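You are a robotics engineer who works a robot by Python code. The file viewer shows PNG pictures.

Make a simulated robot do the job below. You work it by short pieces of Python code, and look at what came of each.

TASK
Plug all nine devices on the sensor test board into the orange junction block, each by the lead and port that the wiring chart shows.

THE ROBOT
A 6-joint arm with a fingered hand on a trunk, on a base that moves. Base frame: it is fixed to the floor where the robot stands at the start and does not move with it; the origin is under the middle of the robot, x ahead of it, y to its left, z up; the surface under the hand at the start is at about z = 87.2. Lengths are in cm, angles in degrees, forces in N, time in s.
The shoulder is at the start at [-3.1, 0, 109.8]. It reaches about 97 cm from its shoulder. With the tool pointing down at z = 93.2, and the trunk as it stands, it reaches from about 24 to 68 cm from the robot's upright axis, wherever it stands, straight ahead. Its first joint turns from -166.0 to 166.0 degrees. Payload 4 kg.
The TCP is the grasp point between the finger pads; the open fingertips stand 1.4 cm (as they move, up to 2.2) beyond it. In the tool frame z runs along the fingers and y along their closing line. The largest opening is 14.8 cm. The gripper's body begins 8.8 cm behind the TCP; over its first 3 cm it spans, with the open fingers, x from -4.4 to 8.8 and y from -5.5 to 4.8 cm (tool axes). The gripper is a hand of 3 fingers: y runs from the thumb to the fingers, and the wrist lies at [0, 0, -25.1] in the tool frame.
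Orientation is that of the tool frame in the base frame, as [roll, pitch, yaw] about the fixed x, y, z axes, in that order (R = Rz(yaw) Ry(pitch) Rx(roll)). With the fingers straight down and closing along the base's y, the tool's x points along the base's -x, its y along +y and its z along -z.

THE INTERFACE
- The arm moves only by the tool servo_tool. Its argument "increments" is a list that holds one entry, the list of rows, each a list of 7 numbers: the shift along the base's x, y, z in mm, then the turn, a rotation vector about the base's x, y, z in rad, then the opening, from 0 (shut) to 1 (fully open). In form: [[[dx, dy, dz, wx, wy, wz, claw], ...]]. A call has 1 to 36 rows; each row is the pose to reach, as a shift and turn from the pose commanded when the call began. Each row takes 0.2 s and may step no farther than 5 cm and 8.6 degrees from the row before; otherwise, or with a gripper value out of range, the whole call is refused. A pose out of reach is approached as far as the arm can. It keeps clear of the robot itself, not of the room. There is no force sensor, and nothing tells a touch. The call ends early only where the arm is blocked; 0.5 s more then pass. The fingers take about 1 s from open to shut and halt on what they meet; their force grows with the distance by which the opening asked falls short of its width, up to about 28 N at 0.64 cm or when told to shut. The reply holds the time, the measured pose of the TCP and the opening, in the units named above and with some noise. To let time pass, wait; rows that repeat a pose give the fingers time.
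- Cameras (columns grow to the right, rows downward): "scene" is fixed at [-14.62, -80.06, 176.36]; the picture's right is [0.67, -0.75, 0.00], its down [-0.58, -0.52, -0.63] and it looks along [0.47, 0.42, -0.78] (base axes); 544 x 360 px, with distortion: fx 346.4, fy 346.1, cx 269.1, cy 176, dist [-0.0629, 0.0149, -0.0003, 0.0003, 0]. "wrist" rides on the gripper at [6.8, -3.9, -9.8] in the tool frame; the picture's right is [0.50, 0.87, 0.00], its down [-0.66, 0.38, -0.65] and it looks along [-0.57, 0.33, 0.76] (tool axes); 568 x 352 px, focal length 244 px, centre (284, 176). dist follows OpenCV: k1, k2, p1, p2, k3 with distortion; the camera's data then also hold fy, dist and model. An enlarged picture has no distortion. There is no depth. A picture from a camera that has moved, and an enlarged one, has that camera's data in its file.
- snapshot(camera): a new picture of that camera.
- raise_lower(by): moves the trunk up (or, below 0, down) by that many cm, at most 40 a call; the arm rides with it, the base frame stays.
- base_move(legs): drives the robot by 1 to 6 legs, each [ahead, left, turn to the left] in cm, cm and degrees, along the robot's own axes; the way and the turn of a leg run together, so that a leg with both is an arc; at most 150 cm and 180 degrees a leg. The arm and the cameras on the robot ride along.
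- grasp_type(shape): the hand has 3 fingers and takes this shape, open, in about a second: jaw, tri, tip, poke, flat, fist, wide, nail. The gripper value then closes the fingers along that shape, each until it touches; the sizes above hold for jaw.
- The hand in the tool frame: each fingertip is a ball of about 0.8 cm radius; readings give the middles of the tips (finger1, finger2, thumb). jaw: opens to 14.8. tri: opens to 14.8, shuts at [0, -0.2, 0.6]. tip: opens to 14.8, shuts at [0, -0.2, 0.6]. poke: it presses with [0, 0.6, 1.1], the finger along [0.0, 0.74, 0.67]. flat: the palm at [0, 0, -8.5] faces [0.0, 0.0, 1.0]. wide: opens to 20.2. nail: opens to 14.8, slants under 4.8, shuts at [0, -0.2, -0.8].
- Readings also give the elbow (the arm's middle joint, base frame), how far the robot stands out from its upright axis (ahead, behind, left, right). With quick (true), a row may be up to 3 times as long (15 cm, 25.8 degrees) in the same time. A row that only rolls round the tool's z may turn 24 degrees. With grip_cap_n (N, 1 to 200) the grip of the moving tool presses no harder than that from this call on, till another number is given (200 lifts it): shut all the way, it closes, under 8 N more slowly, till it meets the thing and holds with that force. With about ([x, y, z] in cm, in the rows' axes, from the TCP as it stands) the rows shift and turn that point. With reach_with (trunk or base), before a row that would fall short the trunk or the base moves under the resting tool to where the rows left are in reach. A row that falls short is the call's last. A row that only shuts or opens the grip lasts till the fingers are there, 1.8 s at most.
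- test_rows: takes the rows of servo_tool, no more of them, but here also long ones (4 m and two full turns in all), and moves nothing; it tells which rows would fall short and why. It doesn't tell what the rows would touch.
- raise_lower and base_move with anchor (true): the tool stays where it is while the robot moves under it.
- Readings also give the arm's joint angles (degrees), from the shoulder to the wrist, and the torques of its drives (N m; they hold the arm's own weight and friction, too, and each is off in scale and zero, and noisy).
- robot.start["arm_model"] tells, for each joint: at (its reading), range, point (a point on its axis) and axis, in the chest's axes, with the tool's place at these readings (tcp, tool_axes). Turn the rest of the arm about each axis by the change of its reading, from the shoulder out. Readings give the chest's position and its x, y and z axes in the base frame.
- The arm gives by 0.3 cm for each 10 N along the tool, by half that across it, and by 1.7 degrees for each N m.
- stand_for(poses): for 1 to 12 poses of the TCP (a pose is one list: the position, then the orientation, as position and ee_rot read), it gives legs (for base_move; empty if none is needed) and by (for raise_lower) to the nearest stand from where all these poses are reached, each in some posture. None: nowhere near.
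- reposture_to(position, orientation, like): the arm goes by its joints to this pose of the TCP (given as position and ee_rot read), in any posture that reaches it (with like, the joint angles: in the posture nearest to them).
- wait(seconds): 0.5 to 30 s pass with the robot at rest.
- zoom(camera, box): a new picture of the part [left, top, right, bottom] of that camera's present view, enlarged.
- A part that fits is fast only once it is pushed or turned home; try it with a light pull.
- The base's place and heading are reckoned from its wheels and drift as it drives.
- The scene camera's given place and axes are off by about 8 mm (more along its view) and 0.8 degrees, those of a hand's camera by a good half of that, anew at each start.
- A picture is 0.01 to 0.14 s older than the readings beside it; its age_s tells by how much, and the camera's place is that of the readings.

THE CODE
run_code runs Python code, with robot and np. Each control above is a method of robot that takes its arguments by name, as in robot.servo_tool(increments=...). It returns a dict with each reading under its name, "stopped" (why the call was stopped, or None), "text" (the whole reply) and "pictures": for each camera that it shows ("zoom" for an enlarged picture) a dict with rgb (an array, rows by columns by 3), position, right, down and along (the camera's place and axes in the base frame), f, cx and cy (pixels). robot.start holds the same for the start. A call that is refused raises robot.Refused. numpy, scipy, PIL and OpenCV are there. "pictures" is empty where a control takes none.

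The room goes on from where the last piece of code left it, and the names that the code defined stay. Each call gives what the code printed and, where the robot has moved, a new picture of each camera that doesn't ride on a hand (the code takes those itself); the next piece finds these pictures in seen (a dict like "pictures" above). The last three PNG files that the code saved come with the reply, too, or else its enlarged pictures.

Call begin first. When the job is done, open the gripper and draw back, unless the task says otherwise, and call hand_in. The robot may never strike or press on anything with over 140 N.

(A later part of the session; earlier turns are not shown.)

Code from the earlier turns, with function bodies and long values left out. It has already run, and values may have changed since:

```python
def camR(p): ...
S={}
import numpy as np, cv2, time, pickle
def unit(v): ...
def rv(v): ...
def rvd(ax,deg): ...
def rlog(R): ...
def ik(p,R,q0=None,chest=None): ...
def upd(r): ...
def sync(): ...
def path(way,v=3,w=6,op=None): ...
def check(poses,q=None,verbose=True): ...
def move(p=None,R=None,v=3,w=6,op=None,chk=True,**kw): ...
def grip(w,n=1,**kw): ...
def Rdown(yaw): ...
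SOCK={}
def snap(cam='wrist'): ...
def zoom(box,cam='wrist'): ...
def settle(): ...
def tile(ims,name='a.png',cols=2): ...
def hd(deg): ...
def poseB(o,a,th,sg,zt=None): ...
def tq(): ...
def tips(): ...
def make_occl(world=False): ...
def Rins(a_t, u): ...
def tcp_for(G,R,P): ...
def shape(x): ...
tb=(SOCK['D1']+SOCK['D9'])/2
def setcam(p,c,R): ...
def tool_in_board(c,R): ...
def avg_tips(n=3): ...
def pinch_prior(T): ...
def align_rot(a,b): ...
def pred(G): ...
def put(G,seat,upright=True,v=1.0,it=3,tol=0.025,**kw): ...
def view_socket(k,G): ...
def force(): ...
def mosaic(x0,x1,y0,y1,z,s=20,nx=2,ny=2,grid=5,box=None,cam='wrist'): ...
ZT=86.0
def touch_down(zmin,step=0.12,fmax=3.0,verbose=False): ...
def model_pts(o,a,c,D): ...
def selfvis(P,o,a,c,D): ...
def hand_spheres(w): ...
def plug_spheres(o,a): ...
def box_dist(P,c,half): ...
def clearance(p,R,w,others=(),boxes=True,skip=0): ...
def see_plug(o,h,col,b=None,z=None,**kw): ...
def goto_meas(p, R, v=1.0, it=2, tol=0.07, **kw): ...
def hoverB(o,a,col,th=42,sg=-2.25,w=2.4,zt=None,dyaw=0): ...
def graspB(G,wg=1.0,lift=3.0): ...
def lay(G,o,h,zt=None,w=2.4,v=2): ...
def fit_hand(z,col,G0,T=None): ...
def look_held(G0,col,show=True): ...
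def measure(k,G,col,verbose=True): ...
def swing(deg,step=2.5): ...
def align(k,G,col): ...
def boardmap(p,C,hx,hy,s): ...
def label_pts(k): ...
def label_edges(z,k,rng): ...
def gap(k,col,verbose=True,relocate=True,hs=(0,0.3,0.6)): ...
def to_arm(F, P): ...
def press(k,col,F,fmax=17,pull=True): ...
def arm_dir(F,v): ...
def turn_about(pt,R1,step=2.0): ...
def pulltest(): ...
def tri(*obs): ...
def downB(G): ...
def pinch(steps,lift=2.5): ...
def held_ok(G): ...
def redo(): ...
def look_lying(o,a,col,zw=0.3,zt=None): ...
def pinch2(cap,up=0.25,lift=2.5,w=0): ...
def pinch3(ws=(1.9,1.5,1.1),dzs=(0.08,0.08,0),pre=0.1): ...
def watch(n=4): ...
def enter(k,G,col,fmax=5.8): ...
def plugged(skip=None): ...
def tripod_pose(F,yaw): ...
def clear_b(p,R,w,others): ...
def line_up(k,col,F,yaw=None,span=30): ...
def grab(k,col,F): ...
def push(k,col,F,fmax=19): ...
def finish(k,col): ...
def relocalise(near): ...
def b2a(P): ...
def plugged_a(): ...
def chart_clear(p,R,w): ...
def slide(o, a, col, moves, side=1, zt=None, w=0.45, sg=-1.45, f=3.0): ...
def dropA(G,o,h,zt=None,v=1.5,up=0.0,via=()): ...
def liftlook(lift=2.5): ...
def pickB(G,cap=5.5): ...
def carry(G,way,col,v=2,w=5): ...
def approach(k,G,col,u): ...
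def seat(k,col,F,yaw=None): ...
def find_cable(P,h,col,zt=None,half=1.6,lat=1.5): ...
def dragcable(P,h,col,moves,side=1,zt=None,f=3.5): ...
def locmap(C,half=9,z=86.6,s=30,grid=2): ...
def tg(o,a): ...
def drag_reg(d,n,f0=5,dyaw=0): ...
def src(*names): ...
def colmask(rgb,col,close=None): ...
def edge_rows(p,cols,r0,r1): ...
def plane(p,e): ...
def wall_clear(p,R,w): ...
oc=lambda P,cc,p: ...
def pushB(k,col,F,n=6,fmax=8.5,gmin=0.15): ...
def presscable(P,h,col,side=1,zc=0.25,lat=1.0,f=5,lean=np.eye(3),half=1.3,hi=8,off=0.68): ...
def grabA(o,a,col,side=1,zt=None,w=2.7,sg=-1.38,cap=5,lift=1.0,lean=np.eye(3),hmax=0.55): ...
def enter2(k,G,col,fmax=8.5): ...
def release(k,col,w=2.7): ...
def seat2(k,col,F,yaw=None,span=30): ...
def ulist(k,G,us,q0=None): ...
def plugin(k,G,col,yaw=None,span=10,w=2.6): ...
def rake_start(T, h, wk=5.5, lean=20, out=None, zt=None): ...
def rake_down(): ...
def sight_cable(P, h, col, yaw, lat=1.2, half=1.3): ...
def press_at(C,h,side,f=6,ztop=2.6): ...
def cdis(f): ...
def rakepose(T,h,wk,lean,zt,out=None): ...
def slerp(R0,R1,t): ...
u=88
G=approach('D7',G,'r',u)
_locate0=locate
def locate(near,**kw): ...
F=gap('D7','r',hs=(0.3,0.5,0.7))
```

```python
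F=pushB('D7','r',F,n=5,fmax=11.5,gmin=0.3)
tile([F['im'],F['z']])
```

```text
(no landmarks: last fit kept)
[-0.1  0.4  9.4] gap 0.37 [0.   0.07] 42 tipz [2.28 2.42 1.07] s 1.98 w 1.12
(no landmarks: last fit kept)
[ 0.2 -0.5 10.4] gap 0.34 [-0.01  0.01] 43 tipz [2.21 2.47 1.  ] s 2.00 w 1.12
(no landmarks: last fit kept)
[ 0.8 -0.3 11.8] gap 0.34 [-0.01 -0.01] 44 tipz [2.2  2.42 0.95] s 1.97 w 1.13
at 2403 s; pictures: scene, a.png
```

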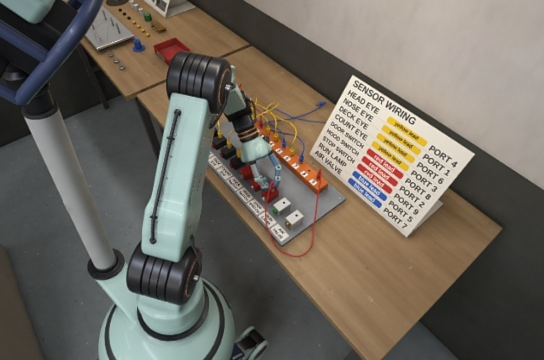

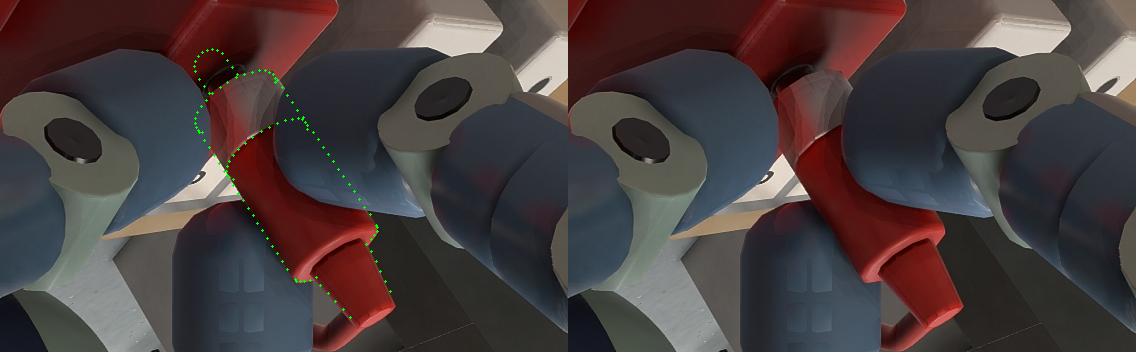

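```python
def seat3(k,col,F,yaw=None,span=10):
    F=line_up(k,col,F,yaw=yaw,span=span)
    if F['gap']>0.85 or F['a'][2]>-0.9 or F['nin']<30:
        tile([F['im'],snap()]); raise RuntimeError('check plug')
    F=grab(k,col,F)
    if S['r']['grip_width']<0.4 or F['nin']<25:
        tile([F['im'],snap()]); raise RuntimeError('check grab')
    F['gap']=min(F['gap'],0.62); F=push(k,col,F); F=finish(k,col); tile([F['im'],snap()]); return F
F=release('D7','r',w=2.6)
if F['gap']<0.7 and F['a'][2]<-0.96 and F['nin']>35: F=seat3('D7','r',F,yaw=-105)
else: tile([F['im'],snap()])
```

```text
rings ['D6'] labels ['D8', 'D9'] 14 rot [ 0.02 -0.04 -0.09] shift [-0.05  0.01  0.1 ] res 0.3
gap D7 [ 0.03 -0.04  0.41] axis [-0.03  0.05 -1.  ] inl 82 90 [(0.41, 78), (0.41, 82), (0.41, 82), (0.41, 82)]
yaw -105 clear 0.5
rings ['D6', 'D5'] labels ['D7', 'D8', 'D9'] 39 rot [-0.08 -0.13  0.04] shift [-0.06 -0.07  0.01] res 0.6
gap D7 [-0.02 -0.04  0.26] axis [ 0.04  0.08 -1.  ] inl 70 84 [(0.26, 70), (0.26, 69), (-0.48, 52), (-0.48, 52)]
   in tool [-0.05  0.09  0.66] [ 0.06 -0.04  1.  ]
grab 1.51 [ 0.99  0.6   0.36 -1.    0.55  0.35 -0.05 -1.19  0.54]
gap D7 [-0.02 -0.    0.33] axis [ 0.05  0.   -1.  ] inl 26 29 [(0.33, 26), (0.33, 26), (0.33, 26), (0.32, 26)]
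   centre [-0.06 -0.12  2.57]
push [(0.02, 1.5), (0.05, 7.7), (0.13, 10.5), (0.38, 9.8), (0.47, 9.8), (0.52, 15.7), (0.63, 20.6)] [-1.7  0.9 20.6] [ 0.06  0.12 -0.76]
rings ['D6', 'D5'] labels ['D8', 'D9', 'D5'] 47 rot [-0.09 -0.1  -0.04] shift [-0.12 -0.2   0.15] res 0.2
gap D7 [ 0.  0. -0.] axis [-0.03 -0.01 -1.  ] inl 23 27 [(0.0, 22), (-0.0, 22), (0.65, 7), (0.28, 22), (-0.0, 23)]
pull True [(0.03, 14.0), (0.16, 6.6), (0.2, 1.1), (0.22, 1.1), (0.25, -1.3), (0.33, -7.6)]
  back [-0.6  0.8  4. ] 0.22
rings ['D6', 'D5'] labels ['D7', 'D8', 'D9'] 47 rot [-0.05 -0.06 -0.03] shift [-0.08 -0.03  0.06] res 0.8
gap D7 [0.   0.01 0.04] axis [-0.04 -0.02 -1.  ] inl 79 88 [(0.04, 79), (0.04, 78)]
DONE D7
at 2425 s; pictures: scene, a.png
```

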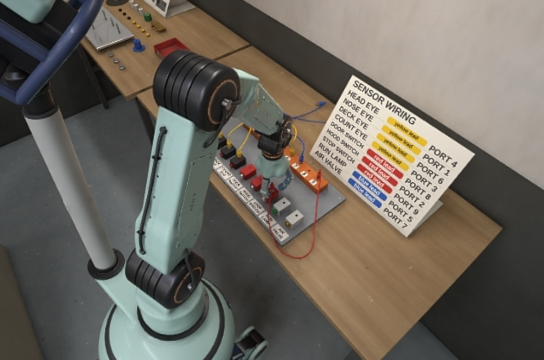

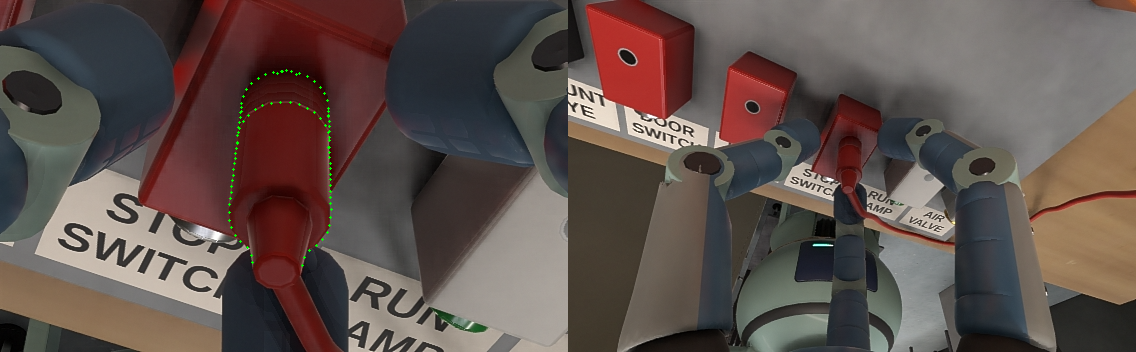

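```python
move(S['cp']+[0,0,13],None,v=1,op=4.5)
move([32,-42,112],Rdown(-30),v=2,op=10); settle()
m=mosaic(15,55,-66,-26,88,s=18,nx=2,ny=2); m.save('a.png')
move([30,-45,122],Rdown(0),v=2)
r=robot.base_move(legs=[[0,45,0],[17,0,0]]); upd(r); sync(); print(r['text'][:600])
src('relocalise')
```

```text
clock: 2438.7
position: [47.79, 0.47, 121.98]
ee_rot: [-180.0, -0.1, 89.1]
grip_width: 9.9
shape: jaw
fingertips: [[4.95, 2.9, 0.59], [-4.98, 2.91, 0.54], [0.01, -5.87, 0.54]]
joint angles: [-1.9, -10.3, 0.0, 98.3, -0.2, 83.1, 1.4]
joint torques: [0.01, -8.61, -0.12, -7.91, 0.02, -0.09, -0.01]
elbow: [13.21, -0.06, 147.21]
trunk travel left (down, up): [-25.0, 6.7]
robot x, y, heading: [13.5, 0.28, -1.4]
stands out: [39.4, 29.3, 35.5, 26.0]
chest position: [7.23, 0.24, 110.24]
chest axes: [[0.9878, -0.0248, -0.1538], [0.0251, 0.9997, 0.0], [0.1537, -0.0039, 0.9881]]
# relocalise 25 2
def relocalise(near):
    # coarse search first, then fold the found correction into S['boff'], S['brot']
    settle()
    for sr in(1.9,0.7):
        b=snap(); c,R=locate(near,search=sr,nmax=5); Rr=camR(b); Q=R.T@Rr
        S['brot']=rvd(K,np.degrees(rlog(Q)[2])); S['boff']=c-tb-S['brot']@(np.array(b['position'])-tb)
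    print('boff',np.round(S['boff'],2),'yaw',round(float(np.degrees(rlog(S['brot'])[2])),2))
at 2439 s; pictures: scene, a.png
```

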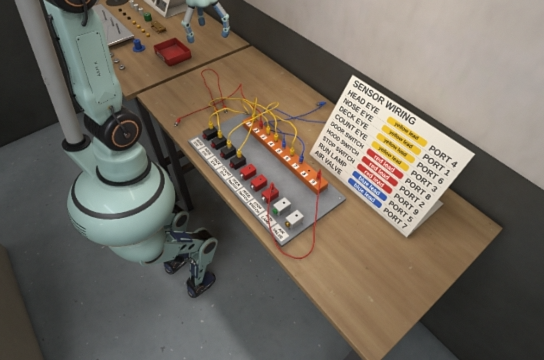

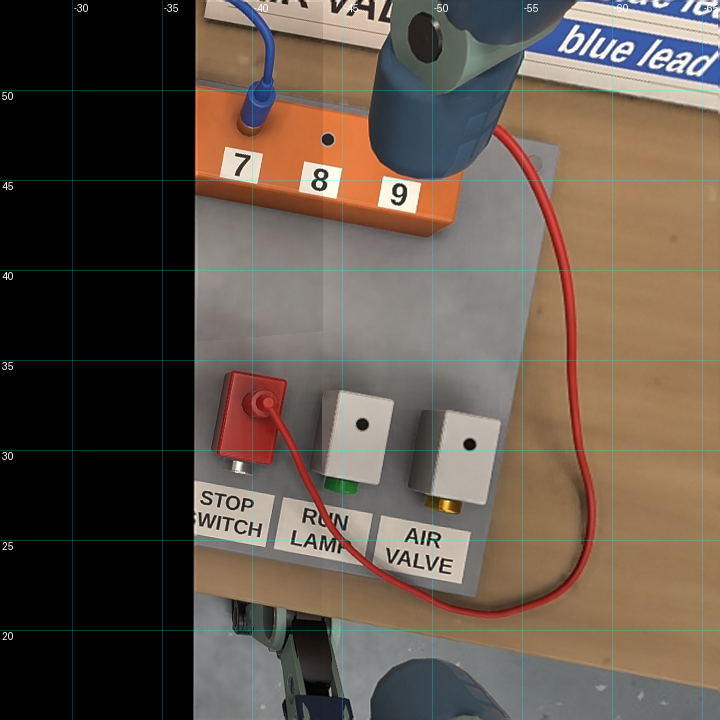

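```python
move([38,-24,112],Rdown(0),v=2.5,op=14.8); relocalise('D5')
move([50,-4,121],rvd([0,1,0],8)@Rdown(60),op=14.8); settle()
m=mosaic(28,86,-42,32,86.6,s=16,nx=3,ny=2); m.save('a.png')
```

```text
rings ['D5', 'D6', 'D8', 'P8'] labels ['D5', 'D6', 'D7', 'P5', 'P4'] 139 rot [-0.09 -0.12 -0.45] shift [-0.35 -0.67  0.05] res 0.3
rings ['D5', 'D6', 'D8', 'P8'] labels ['D5', 'D6', 'D7', 'P5', 'P4'] 139 rot [-0.09 -0.12 -0.  ] shift [-0.  0. -0.] res 0.3
boff [0.05 0.26 0.06] yaw 0.7
at 2445 s; pictures: scene, a.png
```

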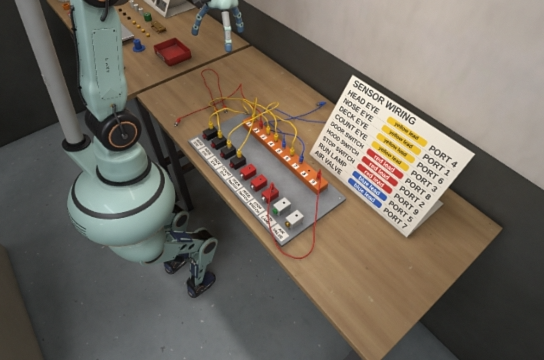

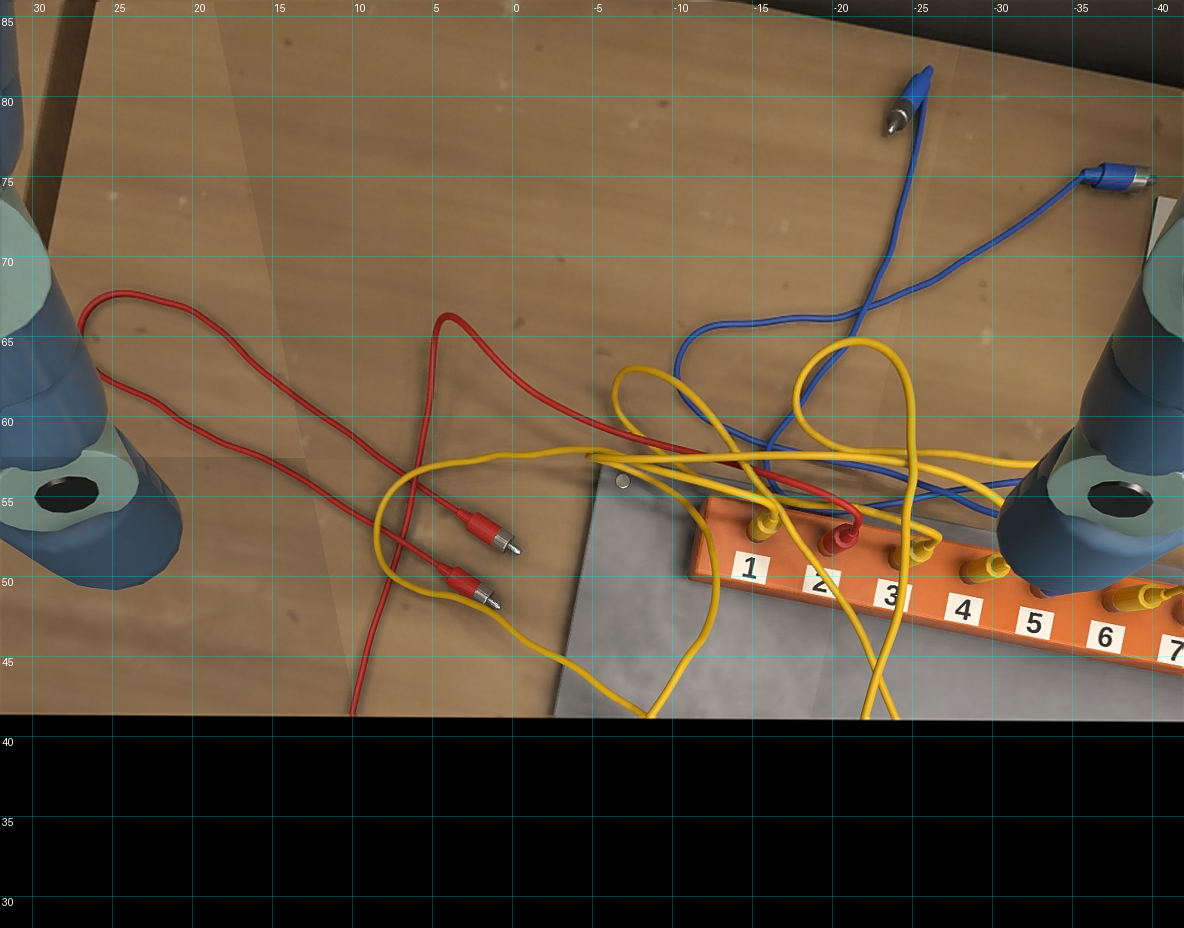

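```python
z1=zoom([165,60,275,150],'scene')
move([44,14,108],rvd([1,0,0],-25)@Rdown(60),op=14.8); settle()
b1=snap(); m1=mosaic(30,72,-16,26,86.5,s=18,nx=2,ny=2)
tile([z1,b1]); m1.save('b.png')
```

```text
at 2448 s; pictures: scene, a.png, b.png
```

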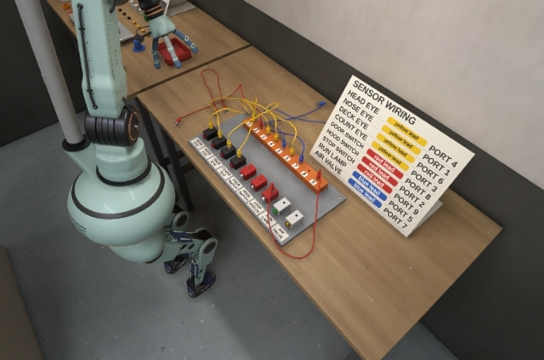

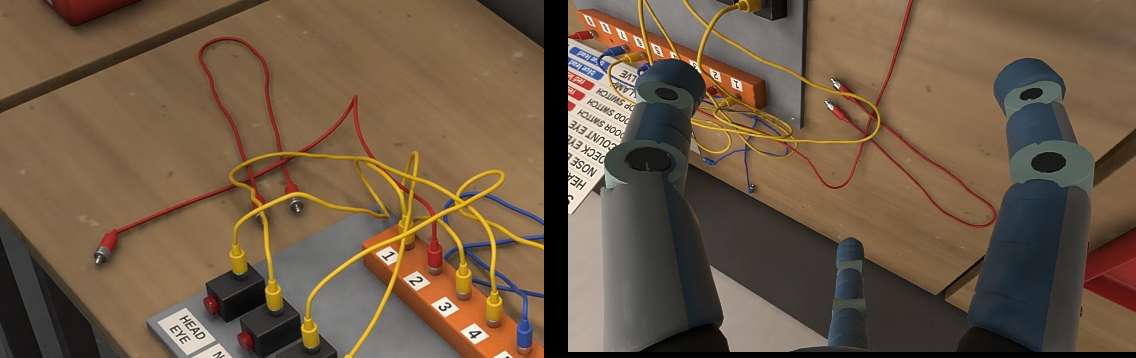

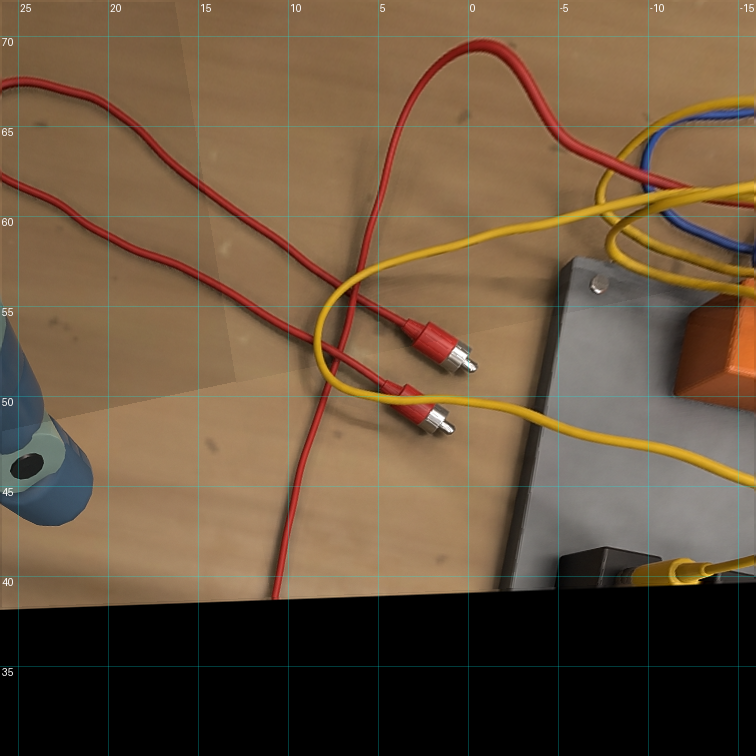

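```python
move([54,12,104],Rdown(-28),v=2,op=6)
C,h,z=sight_cable([55,12],62,'r',-28)
print(C,h)
press_at(C,h,-1,f=6)
tile([z,snap()])
```

```text
cable [55.08 11.96 86.25] 55.4 1588
[55.078 11.959 86.25 ] 55.40895679860187
touch True [54.69 12.36 87.72]
lat off [-0.08 -0.02]
at 2466 s; pictures: scene, a.png
```

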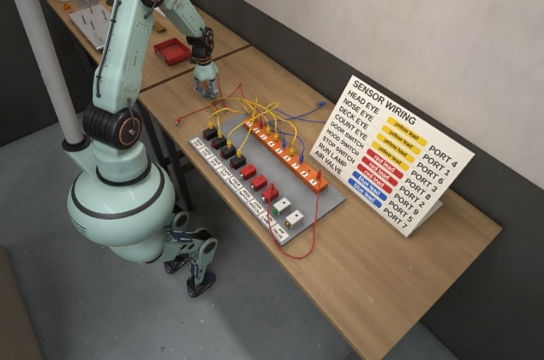

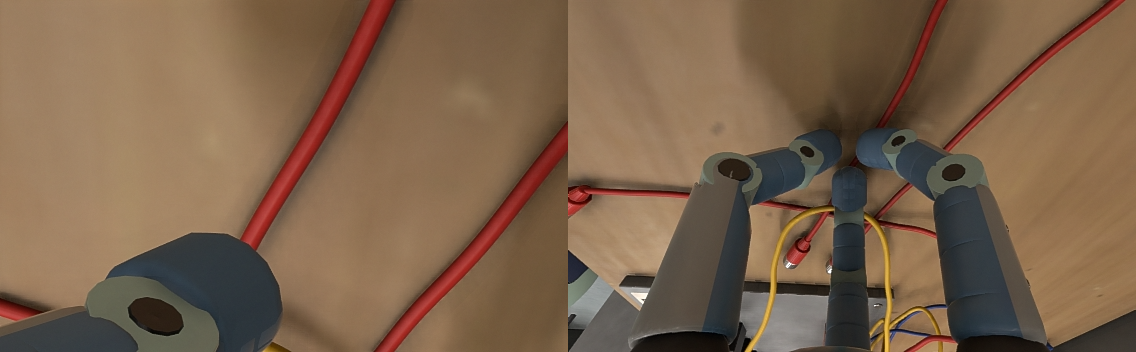

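```python
drag_reg(hd(57)[:2]*6.5,10,f0=6); b1=snap()
drag_reg(hd(60)[:2]*6.5,10,f0=6); b2=snap()
tile([b1,b2,zoom([165,50,275,150],'scene')])
```

```text
drag [58.09 17.69 87.7 ] [-1.8 -5.6  5.6]
drag [61.3  23.13 87.66] [-2.3 -6.8  5.3]
at 2481 s; pictures: scene, a.png
```

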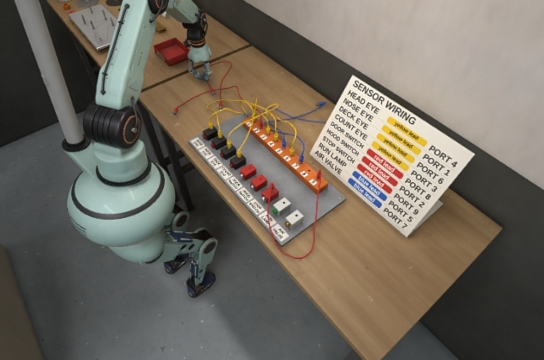

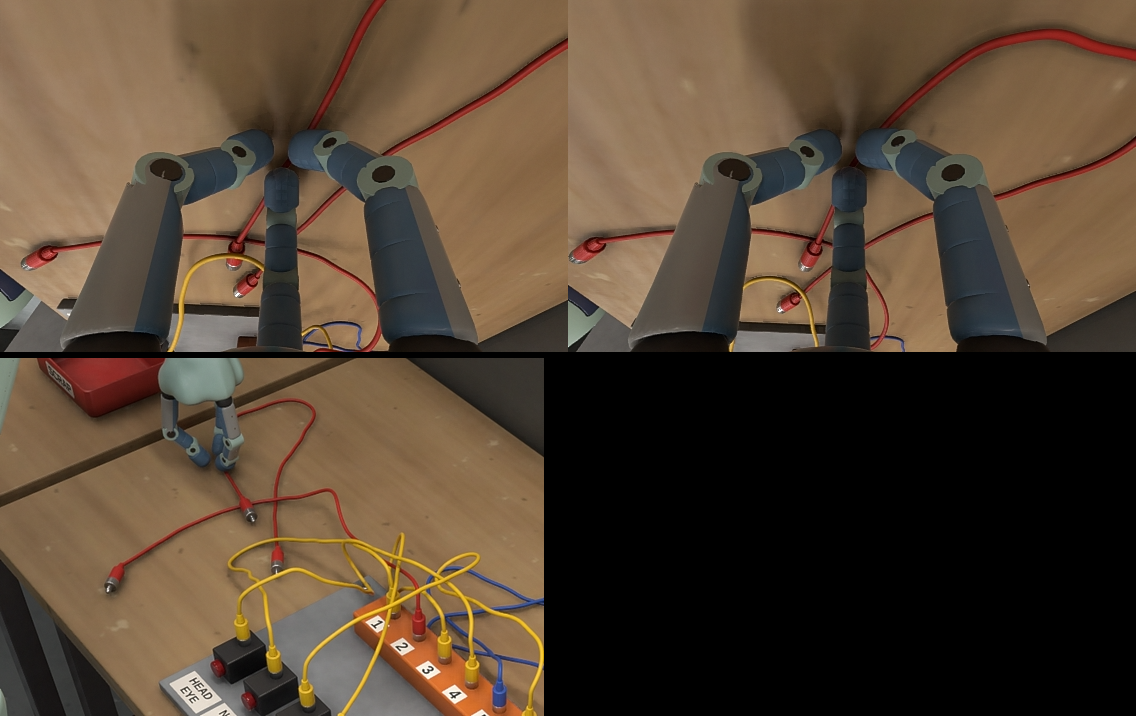

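```python
drag_reg(hd(238)[:2]*2.5,5,f0=6)
move(S['cp']+[0,0,1.5],None,v=0.4); move(S['cp']+[0,0,8],None,v=1.5)
move([50,6,116],rvd([0,1,0],5)@Rdown(100),op=14.8); settle()
m=mosaic(30,80,-14,36,86.5,s=18,nx=2,ny=2); m.save('a.png')
```

```text
drag [60.08 21.44 87.74] [3.  3.6 3.5]
at 2495 s; pictures: scene, a.png
```

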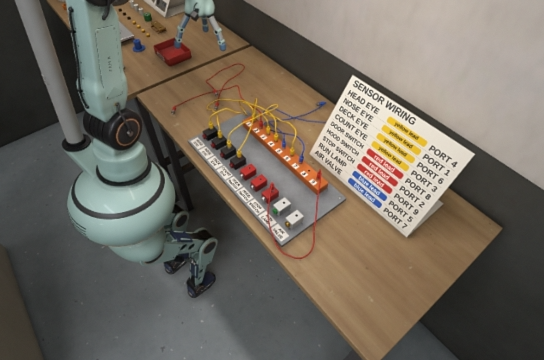

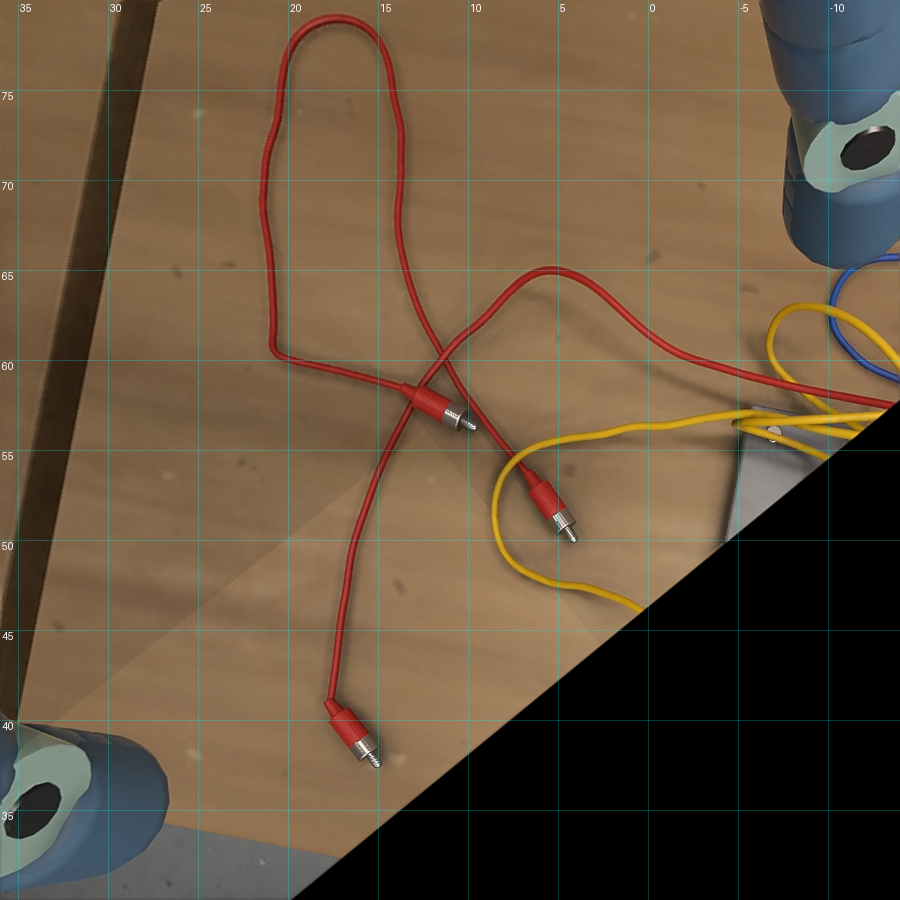

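```python
im=rake_start([62.0,19.1],80)
tile([im,snap()])
```

```text
clear {} chart 45.57 wall 26.7
at 2500 s; pictures: scene, a.png
```

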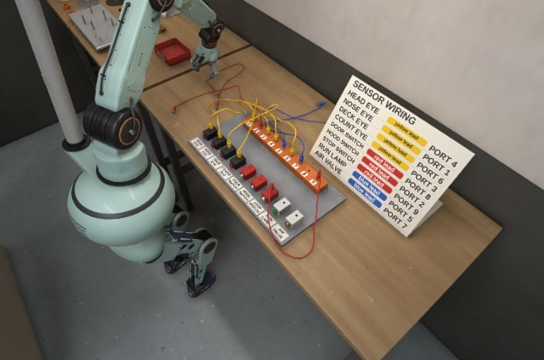

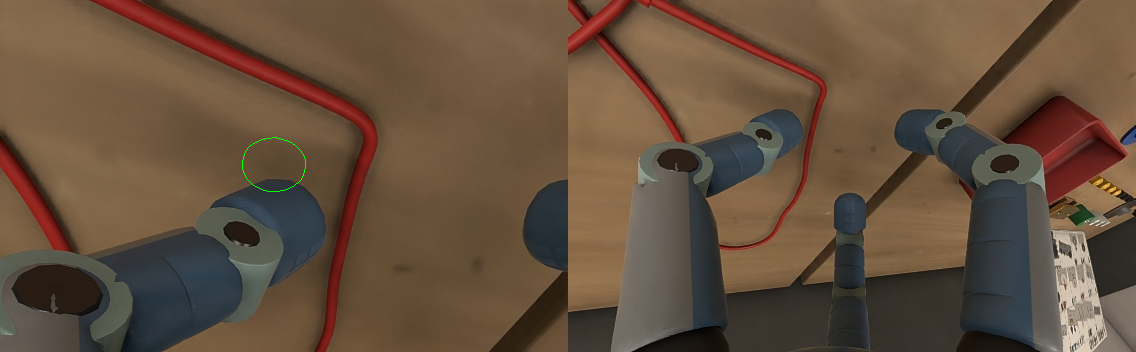

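```python
rake_down(); drag_reg([-3.5,6.5],10,f0=2.5)
b1=snap(); drag_reg([0.5,-0.9],2,f0=1.5)
move(S['cp']+[0,0,2],None,v=0.6); move(S['cp']+[0,0,8],None,v=1.5)
move([50,10,112],rvd([0,1,0],5)@Rdown(100),op=14.8); settle()
m=mosaic(34,82,-6,36,86.5,s=18,nx=2,ny=2); m.save('a.png')
```

```text
True [-0.004 -0.093 -0.088]
drag [59.06 28.5  88.77] [ 0.7 -1.6  3. ]
drag [59.65 27.89 88.68] [ 0.5 -0.2  0.8]
at 2518 s; pictures: scene, a.png
```

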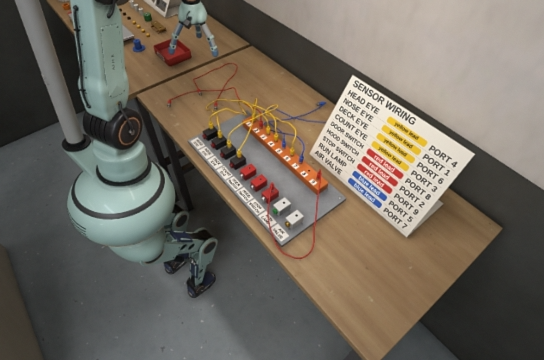

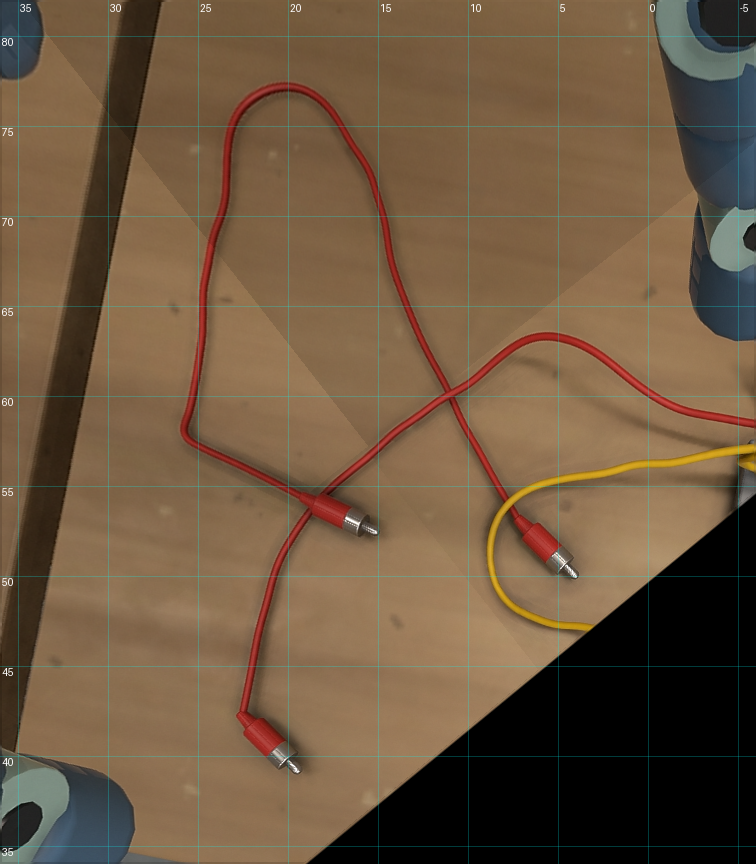

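```python
P=see_plug([52.8,15.9],-114,'r'); o,a=P['o'],P['a']
p,R=poseB(o,a,39,-1.3); q,e=ik(p,R,[30,20,0,110,50,50,-100]); print(np.round(q),e)
move(p+[0,0,12],R,op=3,v=2)
G=hoverB(o,a,'r',th=39,sg=-1.3,w=2.2)
tile([P['im'],G['im'],snap()])
```

```text
plug [52.74 15.77 86.68] head -115.7 inl 96 121
[-35.  53.   0.  74. -27.  94. -19.] 4.583130404667284e-14
lying [52.81 15.87 86.67] head -116.1 az -0.0 inl 29 37
Traceback (most recent call last):
  File "code292", line 4, in <module>
    G=hoverB(o,a,'r',th=39,sg=-1.3,w=2.2)
  File "code74", line 6, in look_lying
    tile([G['im'],G['b']]); raise RuntimeError('poor fit of the lying plug')
                            ^^^^^^^^^^^^^^^^^^^^^^^^^^^^^^^^^^^^^^^^^^^^^^^^
RuntimeError: poor fit of the lying plug
at 2523 s; pictures: scene, a.png
```

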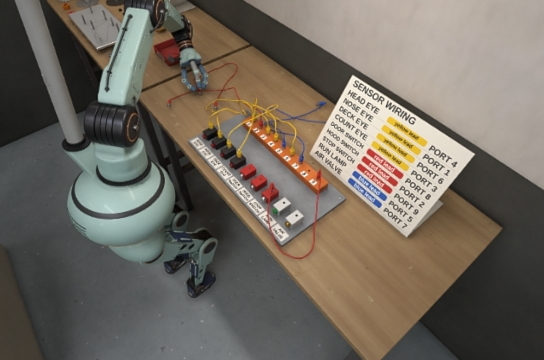

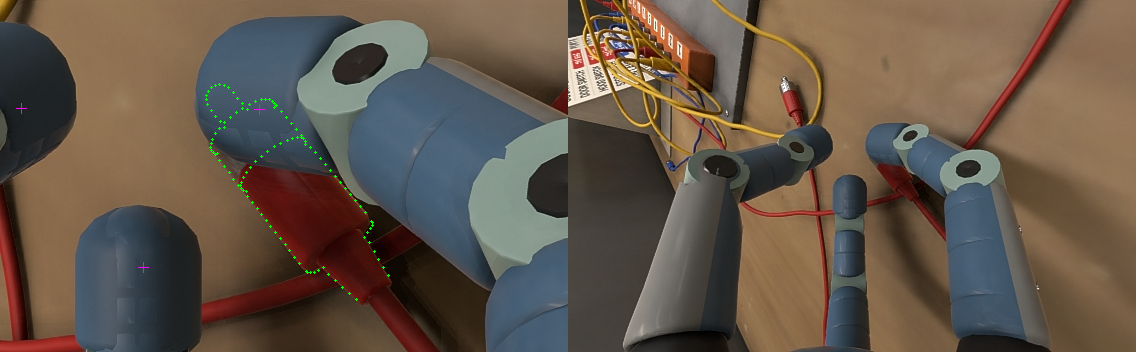

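```python
G={'wo':np.array([52.8,15.85,86.68]),'wa':hd(-116)}
Gl=downB(G)
if Gl['dz']<0.3:
    move(S['cp']+[0,0,0.12],None); grip(1.1,2,grip_cap_n=3); print('pinch',S['r']['grip_width'],tips().ravel())
    move(S['cp']+[0,0,0.6],None,v=0.3); grip(1.1,1,grip_cap_n=5.5); move(S['cp']+[0,0,1.0],None,v=0.5); settle(); print(S['r']['grip_width'])
tile([Gl['im'],snap()])
```

```text
lying [52.72 15.67 86.75] head -114.4 az -0.01 inl 65 79
touch True rel [-0.03  0.13 -0.03] dz -0.09 [-0.4  0.6  5.7]
pinch 0.95 [ 1.39  0.76  0.65 -1.42  0.57  0.69  0.01 -1.31  0.58]
0.97
at 2535 s; pictures: scene, a.png
```

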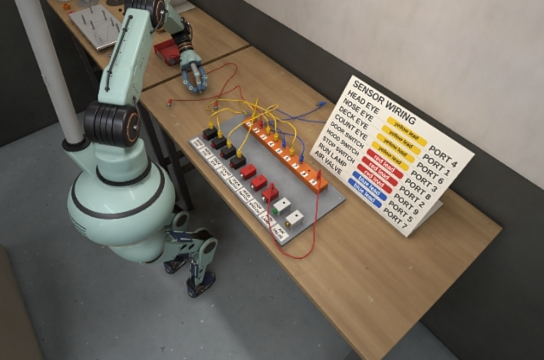

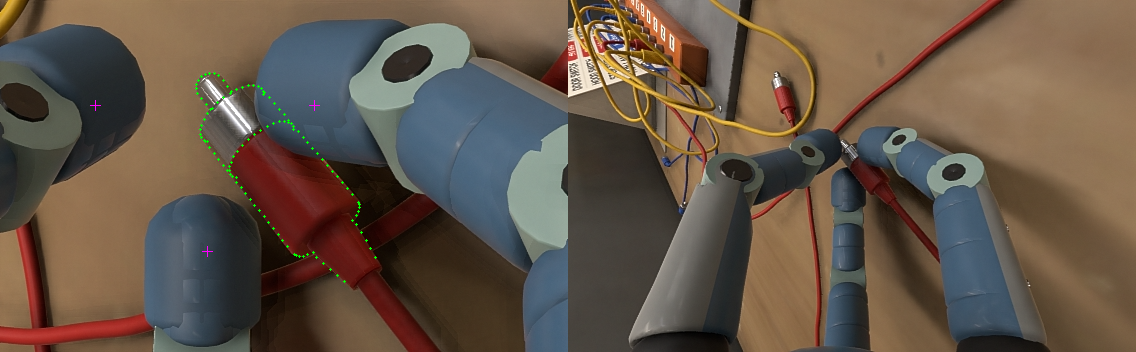

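```python
z=zoom([200,100,370,230]); print(tips())
tile([z,zoom([165,55,245,125],'scene')])
```

```text
[[ 1.26  0.63  0.55]
 [-1.33  0.74  0.58]
 [ 0.04 -1.38  0.62]]
at 2535 s; pictures: a.png
```

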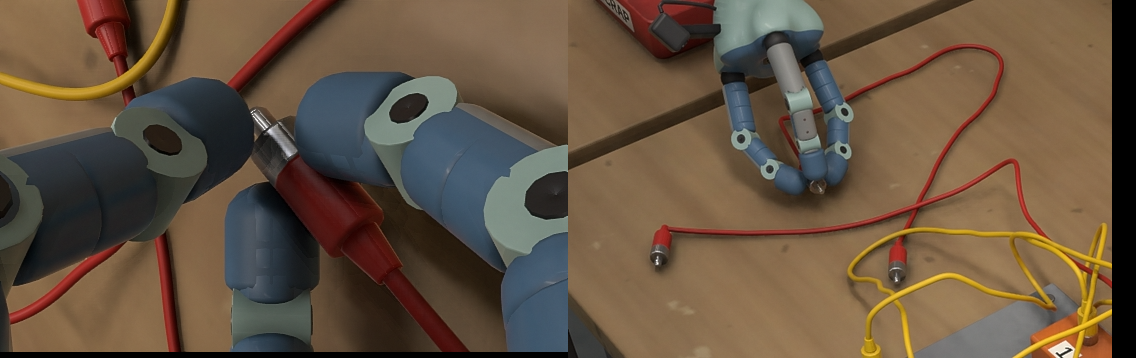

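```python
move(S['cp']+[3.5,2.0,0],None,v=0.6); move(S['cp']+[0,0,-1.55],None,v=0.4); grip(2.6,2,grip_cap_n=200); move(S['cp']+[0,0,3],None,v=0.8); move(S['cp']+[0,0,8],None,v=2)
move([46,8,112],rvd([0,1,0],5)@Rdown(100),op=14.8); settle()
m=mosaic(28,82,-6,36,86.5,s=16,nx=2,ny=2); m.save('a.png')
```

```text
at 2545 s; pictures: scene, a.png
```

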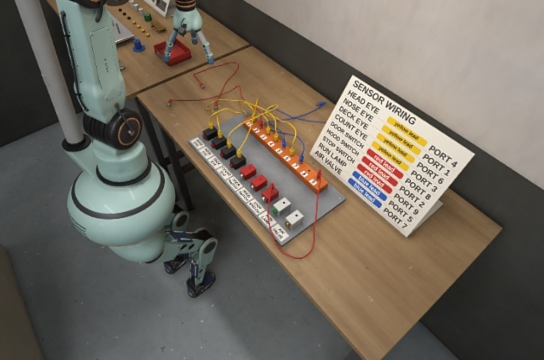

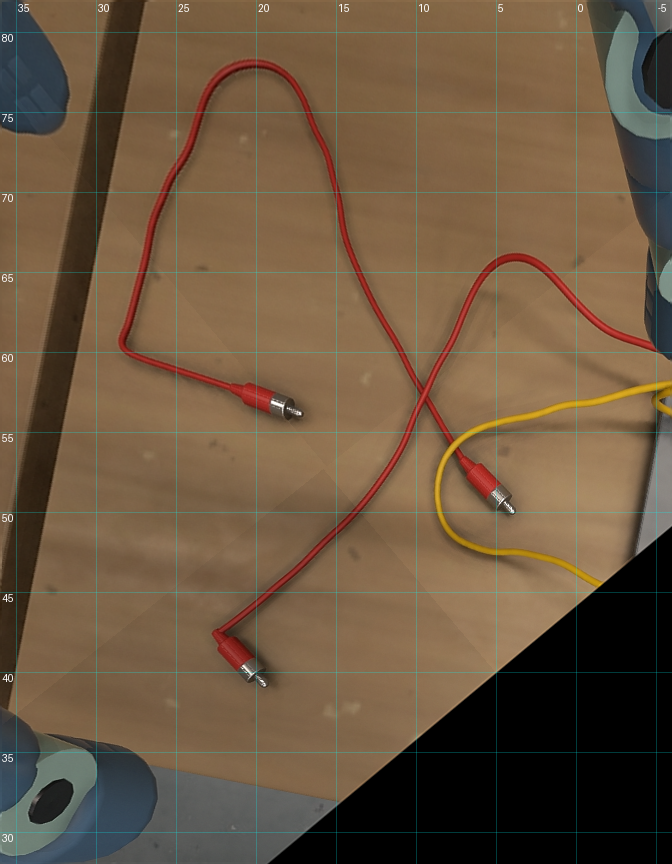

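```python
P=see_plug([39.8,19.9],-140,'r'); o,a=P['o'],P['a']
p,R=poseB(o,a,39,-2.15); q,e=ik(p,R,[30,20,0,110,50,50,-100]); print(np.round(q),e)
move(p+[0,0,12],R,op=3,v=2)
G=hoverB(o,a,'r',th=39,sg=-2.15)
G=pickB(G)
tile([G['im0'],G['im'],G['b']])
ulist('D6',G,[-130,-145,-160,-175,170,155])
```

```text
plug [39.78 19.89 86.67] head -136.3 inl 104 123
[-38.  47.   0.  88.  -9.  89.   0.] 1.7227882642620133e-11
lying [39.84 20.06 86.7 ] head -136.6 az -0.0 inl 39 41
lying [39.68 19.96 86.67] head -137.4 az -0.0 inl 82 89
touch True rel [-0.04  0.06 -0.05] dz -0.02 [0.3 0.1 4.4]
pinch 1.32 [ 1.33  0.57  0.64 -1.31  0.56  0.59  0.06 -1.16  0.53]
   up 1.13 [ 1.23  0.69  0.56 -1.23  0.68  0.66 -0.06 -1.37  0.5 ]
inl 51 51 spread 0.0 plug o [-0.3   -0.602  2.715] a [-0.121 -0.601  0.79 ] tilt 37.8 | tips s [-2.664 -2.281 -1.316] dist [1.247 1.237 1.954]
   held: s -2.47 off 0.25 colour 1.00
-130 plugs 0.68 blk 0.85 chart 20.01 q [  71.   36.    0.  102.   34.   74. -147.] 0.0
-145 plugs 1.93 blk 0.84 chart 20.93 q [  74.   33.    0.  109.   42.   69. -142.] 0.0
-160 plugs 1.85 blk 0.84 chart 21.84 q [  76.   29.    0.  117.   50.   62. -138.] 0.0
-175 plugs 1.58 blk 0.84 chart 22.17 q [  78.   25.    0.  125.   61.   55. -136.] 0.0
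170 plugs 1.74 blk 0.84 chart 22.47 q [  78.   21.    0.  133.   73.   49. -135.] 0.0
155 plugs 2.26 blk 0.84 chart 22.48 q [  76.   17.    0.  140.   89.   42. -135.] 0.0
at 2564 s; pictures: scene, a.png
```

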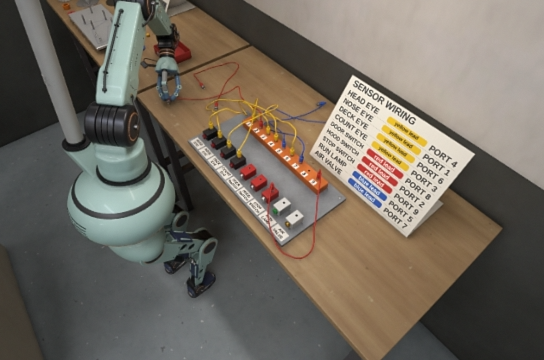

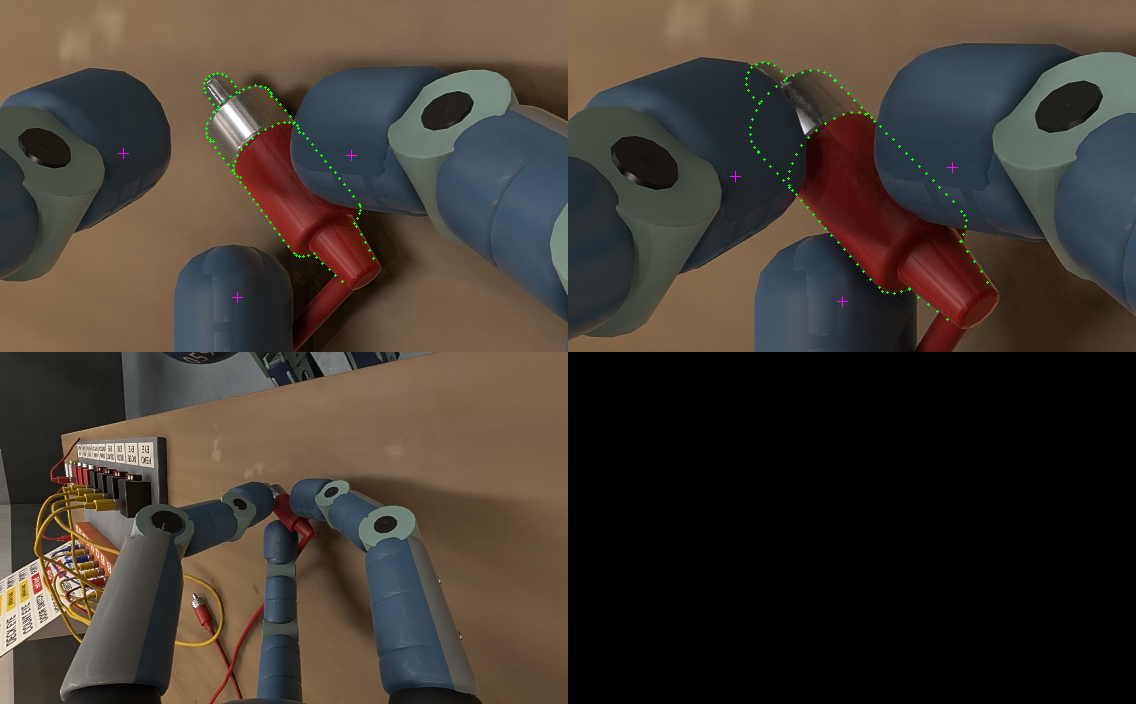

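```python
def putback(G,dz=2.05):
    move(S['cp']+[0,0,-dz],None,v=0.5); o=S['p']+S['R']@G['o']; a=S['R']@G['a']; a[2]=0; o[2]=ZT+0.68
    grip(2.4,2,grip_cap_n=200); move(S['cp']+[0,0,0.8],None,v=0.5); settle()
    return look_lying(o,unit(a),S['pk']['col'])
G=putback(G); S['pk']['sg']=-1.95
G=pickB(G)
tile([G['im0'],G['im'],G['b']])
```

```text
lying [39.85 19.95 86.72] head -139.9 az -0.0 inl 82 88
lying [39.76 19.71 86.73] head -139.9 az -0.0 inl 76 83
touch True rel [ 0.24  0.26 -0.12] dz -0.13 [1.1 0.4 3.5]
pinch 1.57 [ 1.37  0.56  0.55 -1.29  0.6   0.71  0.05 -1.3   0.52]
   up 1.18 [ 1.32  0.64  0.57 -1.36  0.65  0.59 -0.01 -1.19  0.53]
inl 49 51 spread 0.0 plug o [-0.193 -0.243  2.347] a [-0.089 -0.614  0.784] tilt 38.4 | tips s [-2.071 -1.822 -0.859] dist [1.393 1.389 1.87 ]
   held: s -1.95 off 0.39 colour 1.00
at 2584 s; pictures: scene, a.png
```

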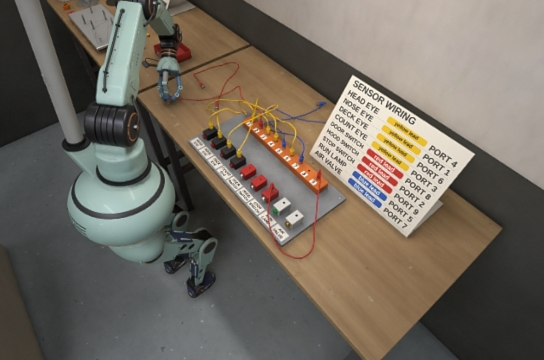

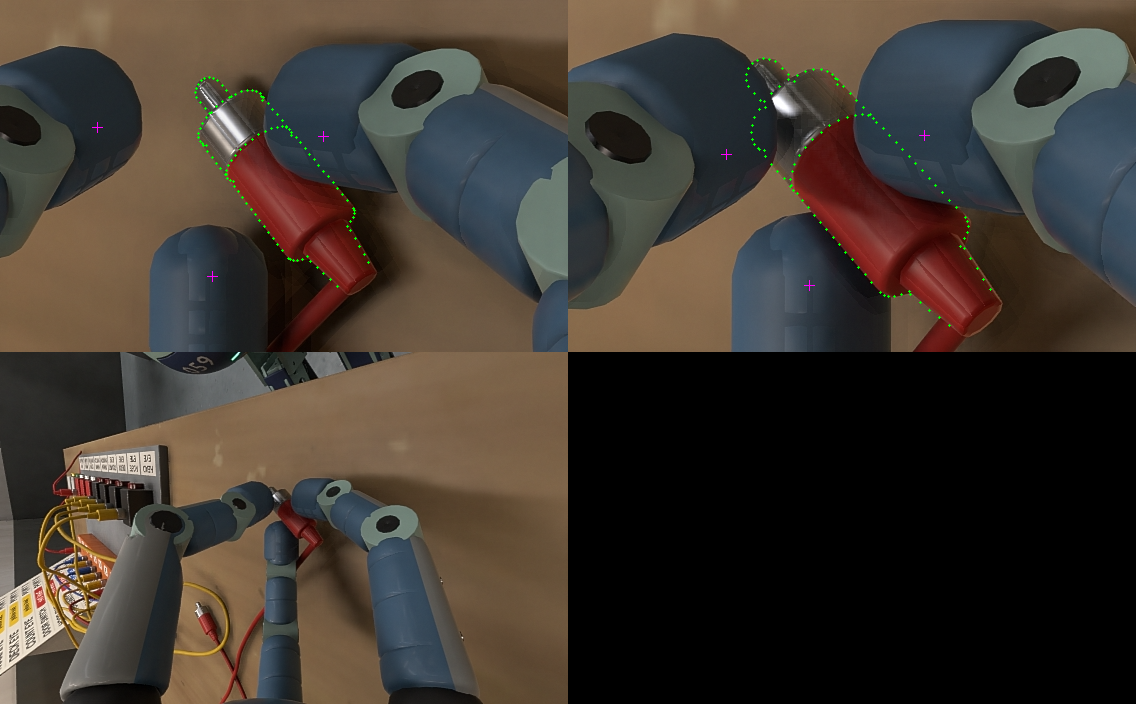

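```python
u=-148; R0=S['cR'].copy(); R1=Rins(G['a'],u); D=b2a(SOCK['D6'])
def mkway(G,R0,R1,L): return [(tcp_for(G,slerp(R0,R1,t),P_),slerp(R0,R1,t)) for P_,t in L]
way=mkway(G,R0,R1,[((43,14,99),0.25),((44,0,110),0.5),((41,-17,111),0.8),(D+[1,1,13],1),(D+[-0.5,-1,7],1)])
wo,ju,q=check(path(way,2,5),verbose=False); print(wo,ju,np.round(q))
if wo<0.5 and ju<40:
    G=carry(G,way[:3],'r')
    tile([G['im'],G['b'],zoom([170,60,340,210],'scene')])
```

```text
1.4834271194267565e-08 6.934052643989716 [  77.   26.    0.  109.   42.   74. -138.]
  tilt 39 44 49   held: s -1.99 off 0.35 colour 1.00
  tilt 40 52 53   held: s -1.95 off 0.34 colour 1.00
!! stopped None err 8.47 12.6
clock: 2591.1
position: [42.26, -9.04, 112.77]
ee_rot: [172.3, -2.6, 126.4]
grip_width: 1.16
shape: jaw
fingertips: [[1.19, 0.68, 0.64], [-1.2, 0.71, 0.57], [0.09, -1.3, 0.55]]
joint angles: [23.8, -15.3, 0.0, 119.9, 12.6, 66.4, -66.1]
joint torques: [-0.1, -6.26, -0.16, -7.7, 0.07, -0.08, 0.05]
elbow: [10.51, 2.77, 147.25]
out of reach, approached as far as the arm can: row 6 (row 6: the arm would meet the robot's body; short by 1.3 cm and 2.0 degrees)
joints allow a turn about the tool's z of: [230.0, -100.0]
trunk travel left (down, up): [-25.0, 6.7]
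robot x, y, heading: [13.53, 0.28, -1.4]
stands out: [34.6, 29.3, 35.5, 26.0]
chest position: [7.16, 0.4, 110.33]
chest axes: [[0.9877, -0.0248, -0.1542], [0.0251, 0.9997, 0.0], [0.1542, -0.0038, 0.988]]
Traceback (most recent call last):
  File "code298", line 6, in <module>
    G=carry(G,way[:3],'r')
RuntimeError: move fell short
at 2591 s; pictures: scene, 5887_zoom.png, 5891_zoom.png
```

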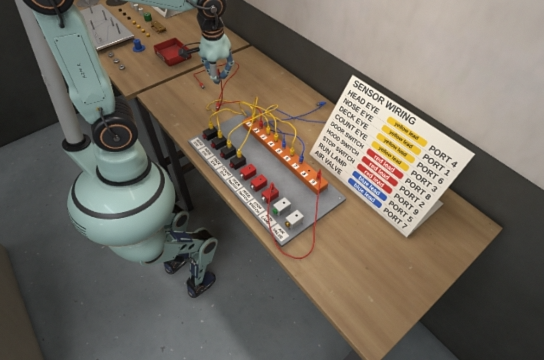

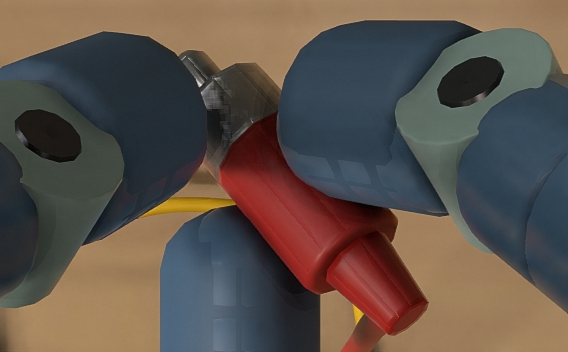

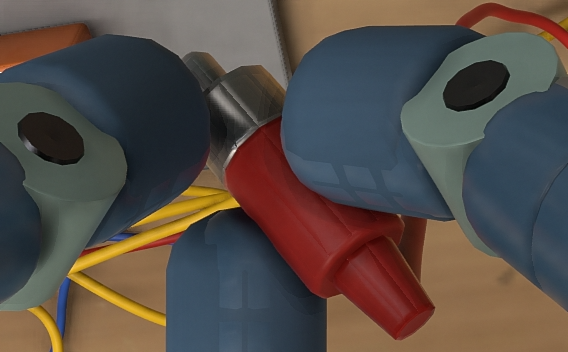

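```python
sync(); src('send'); src('path')
```

```text
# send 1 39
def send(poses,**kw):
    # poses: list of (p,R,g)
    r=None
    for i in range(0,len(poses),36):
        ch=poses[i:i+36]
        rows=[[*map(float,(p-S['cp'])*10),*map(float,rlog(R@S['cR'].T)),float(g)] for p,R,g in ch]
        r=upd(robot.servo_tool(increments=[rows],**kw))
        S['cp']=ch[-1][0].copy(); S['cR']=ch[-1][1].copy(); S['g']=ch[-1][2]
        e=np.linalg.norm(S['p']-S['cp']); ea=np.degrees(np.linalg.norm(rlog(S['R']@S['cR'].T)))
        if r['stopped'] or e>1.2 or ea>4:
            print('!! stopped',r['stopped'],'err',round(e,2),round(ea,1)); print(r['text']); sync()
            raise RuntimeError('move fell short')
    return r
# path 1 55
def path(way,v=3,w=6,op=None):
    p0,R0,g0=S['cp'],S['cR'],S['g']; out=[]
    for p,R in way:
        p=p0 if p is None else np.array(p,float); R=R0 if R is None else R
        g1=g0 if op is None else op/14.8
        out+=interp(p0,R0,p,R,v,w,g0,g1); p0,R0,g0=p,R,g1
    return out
at 2591 s; pictures: none, as the robot has not moved
```

```python
def testway(way):
    rows=[[*map(float,(p-S['cp'])*10),*map(float,rlog(R@S['cR'].T)),float(S['g'])] for p,R in way]
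    t=robot.test_rows(increments=[rows])['text']; print(t[:400]); return t
way=mkway(G,R0,R1,[((45,-20,110),0.6),((40,-31,105),0.85),(D+[-0.3,-0.5,8],1)])
t=testway(way+mkway(G,R0,R1,[(D+[0,0,0.3],1)]))
if 'short' not in t:
    G=carry(G,way,'r')
    tile([G['im'],G['b'],zoom([170,60,340,210],'scene')])
```

```text
every row is in reach
fingertips at the last pose, as now bent (base frame): [[32.8, -32.7, 92.4], [34.3, -34.7, 92.2], [32.2, -34.5, 91.1]]
  tilt 41 53 54   held: s -1.94 off 0.31 colour 1.00
  tilt 41 51 53   held: s -1.96 off 0.36 colour 1.00
  tilt 43 50 53   held: s -1.92 off 0.35 colour 1.00
at 2598 s; pictures: scene, a.png
```

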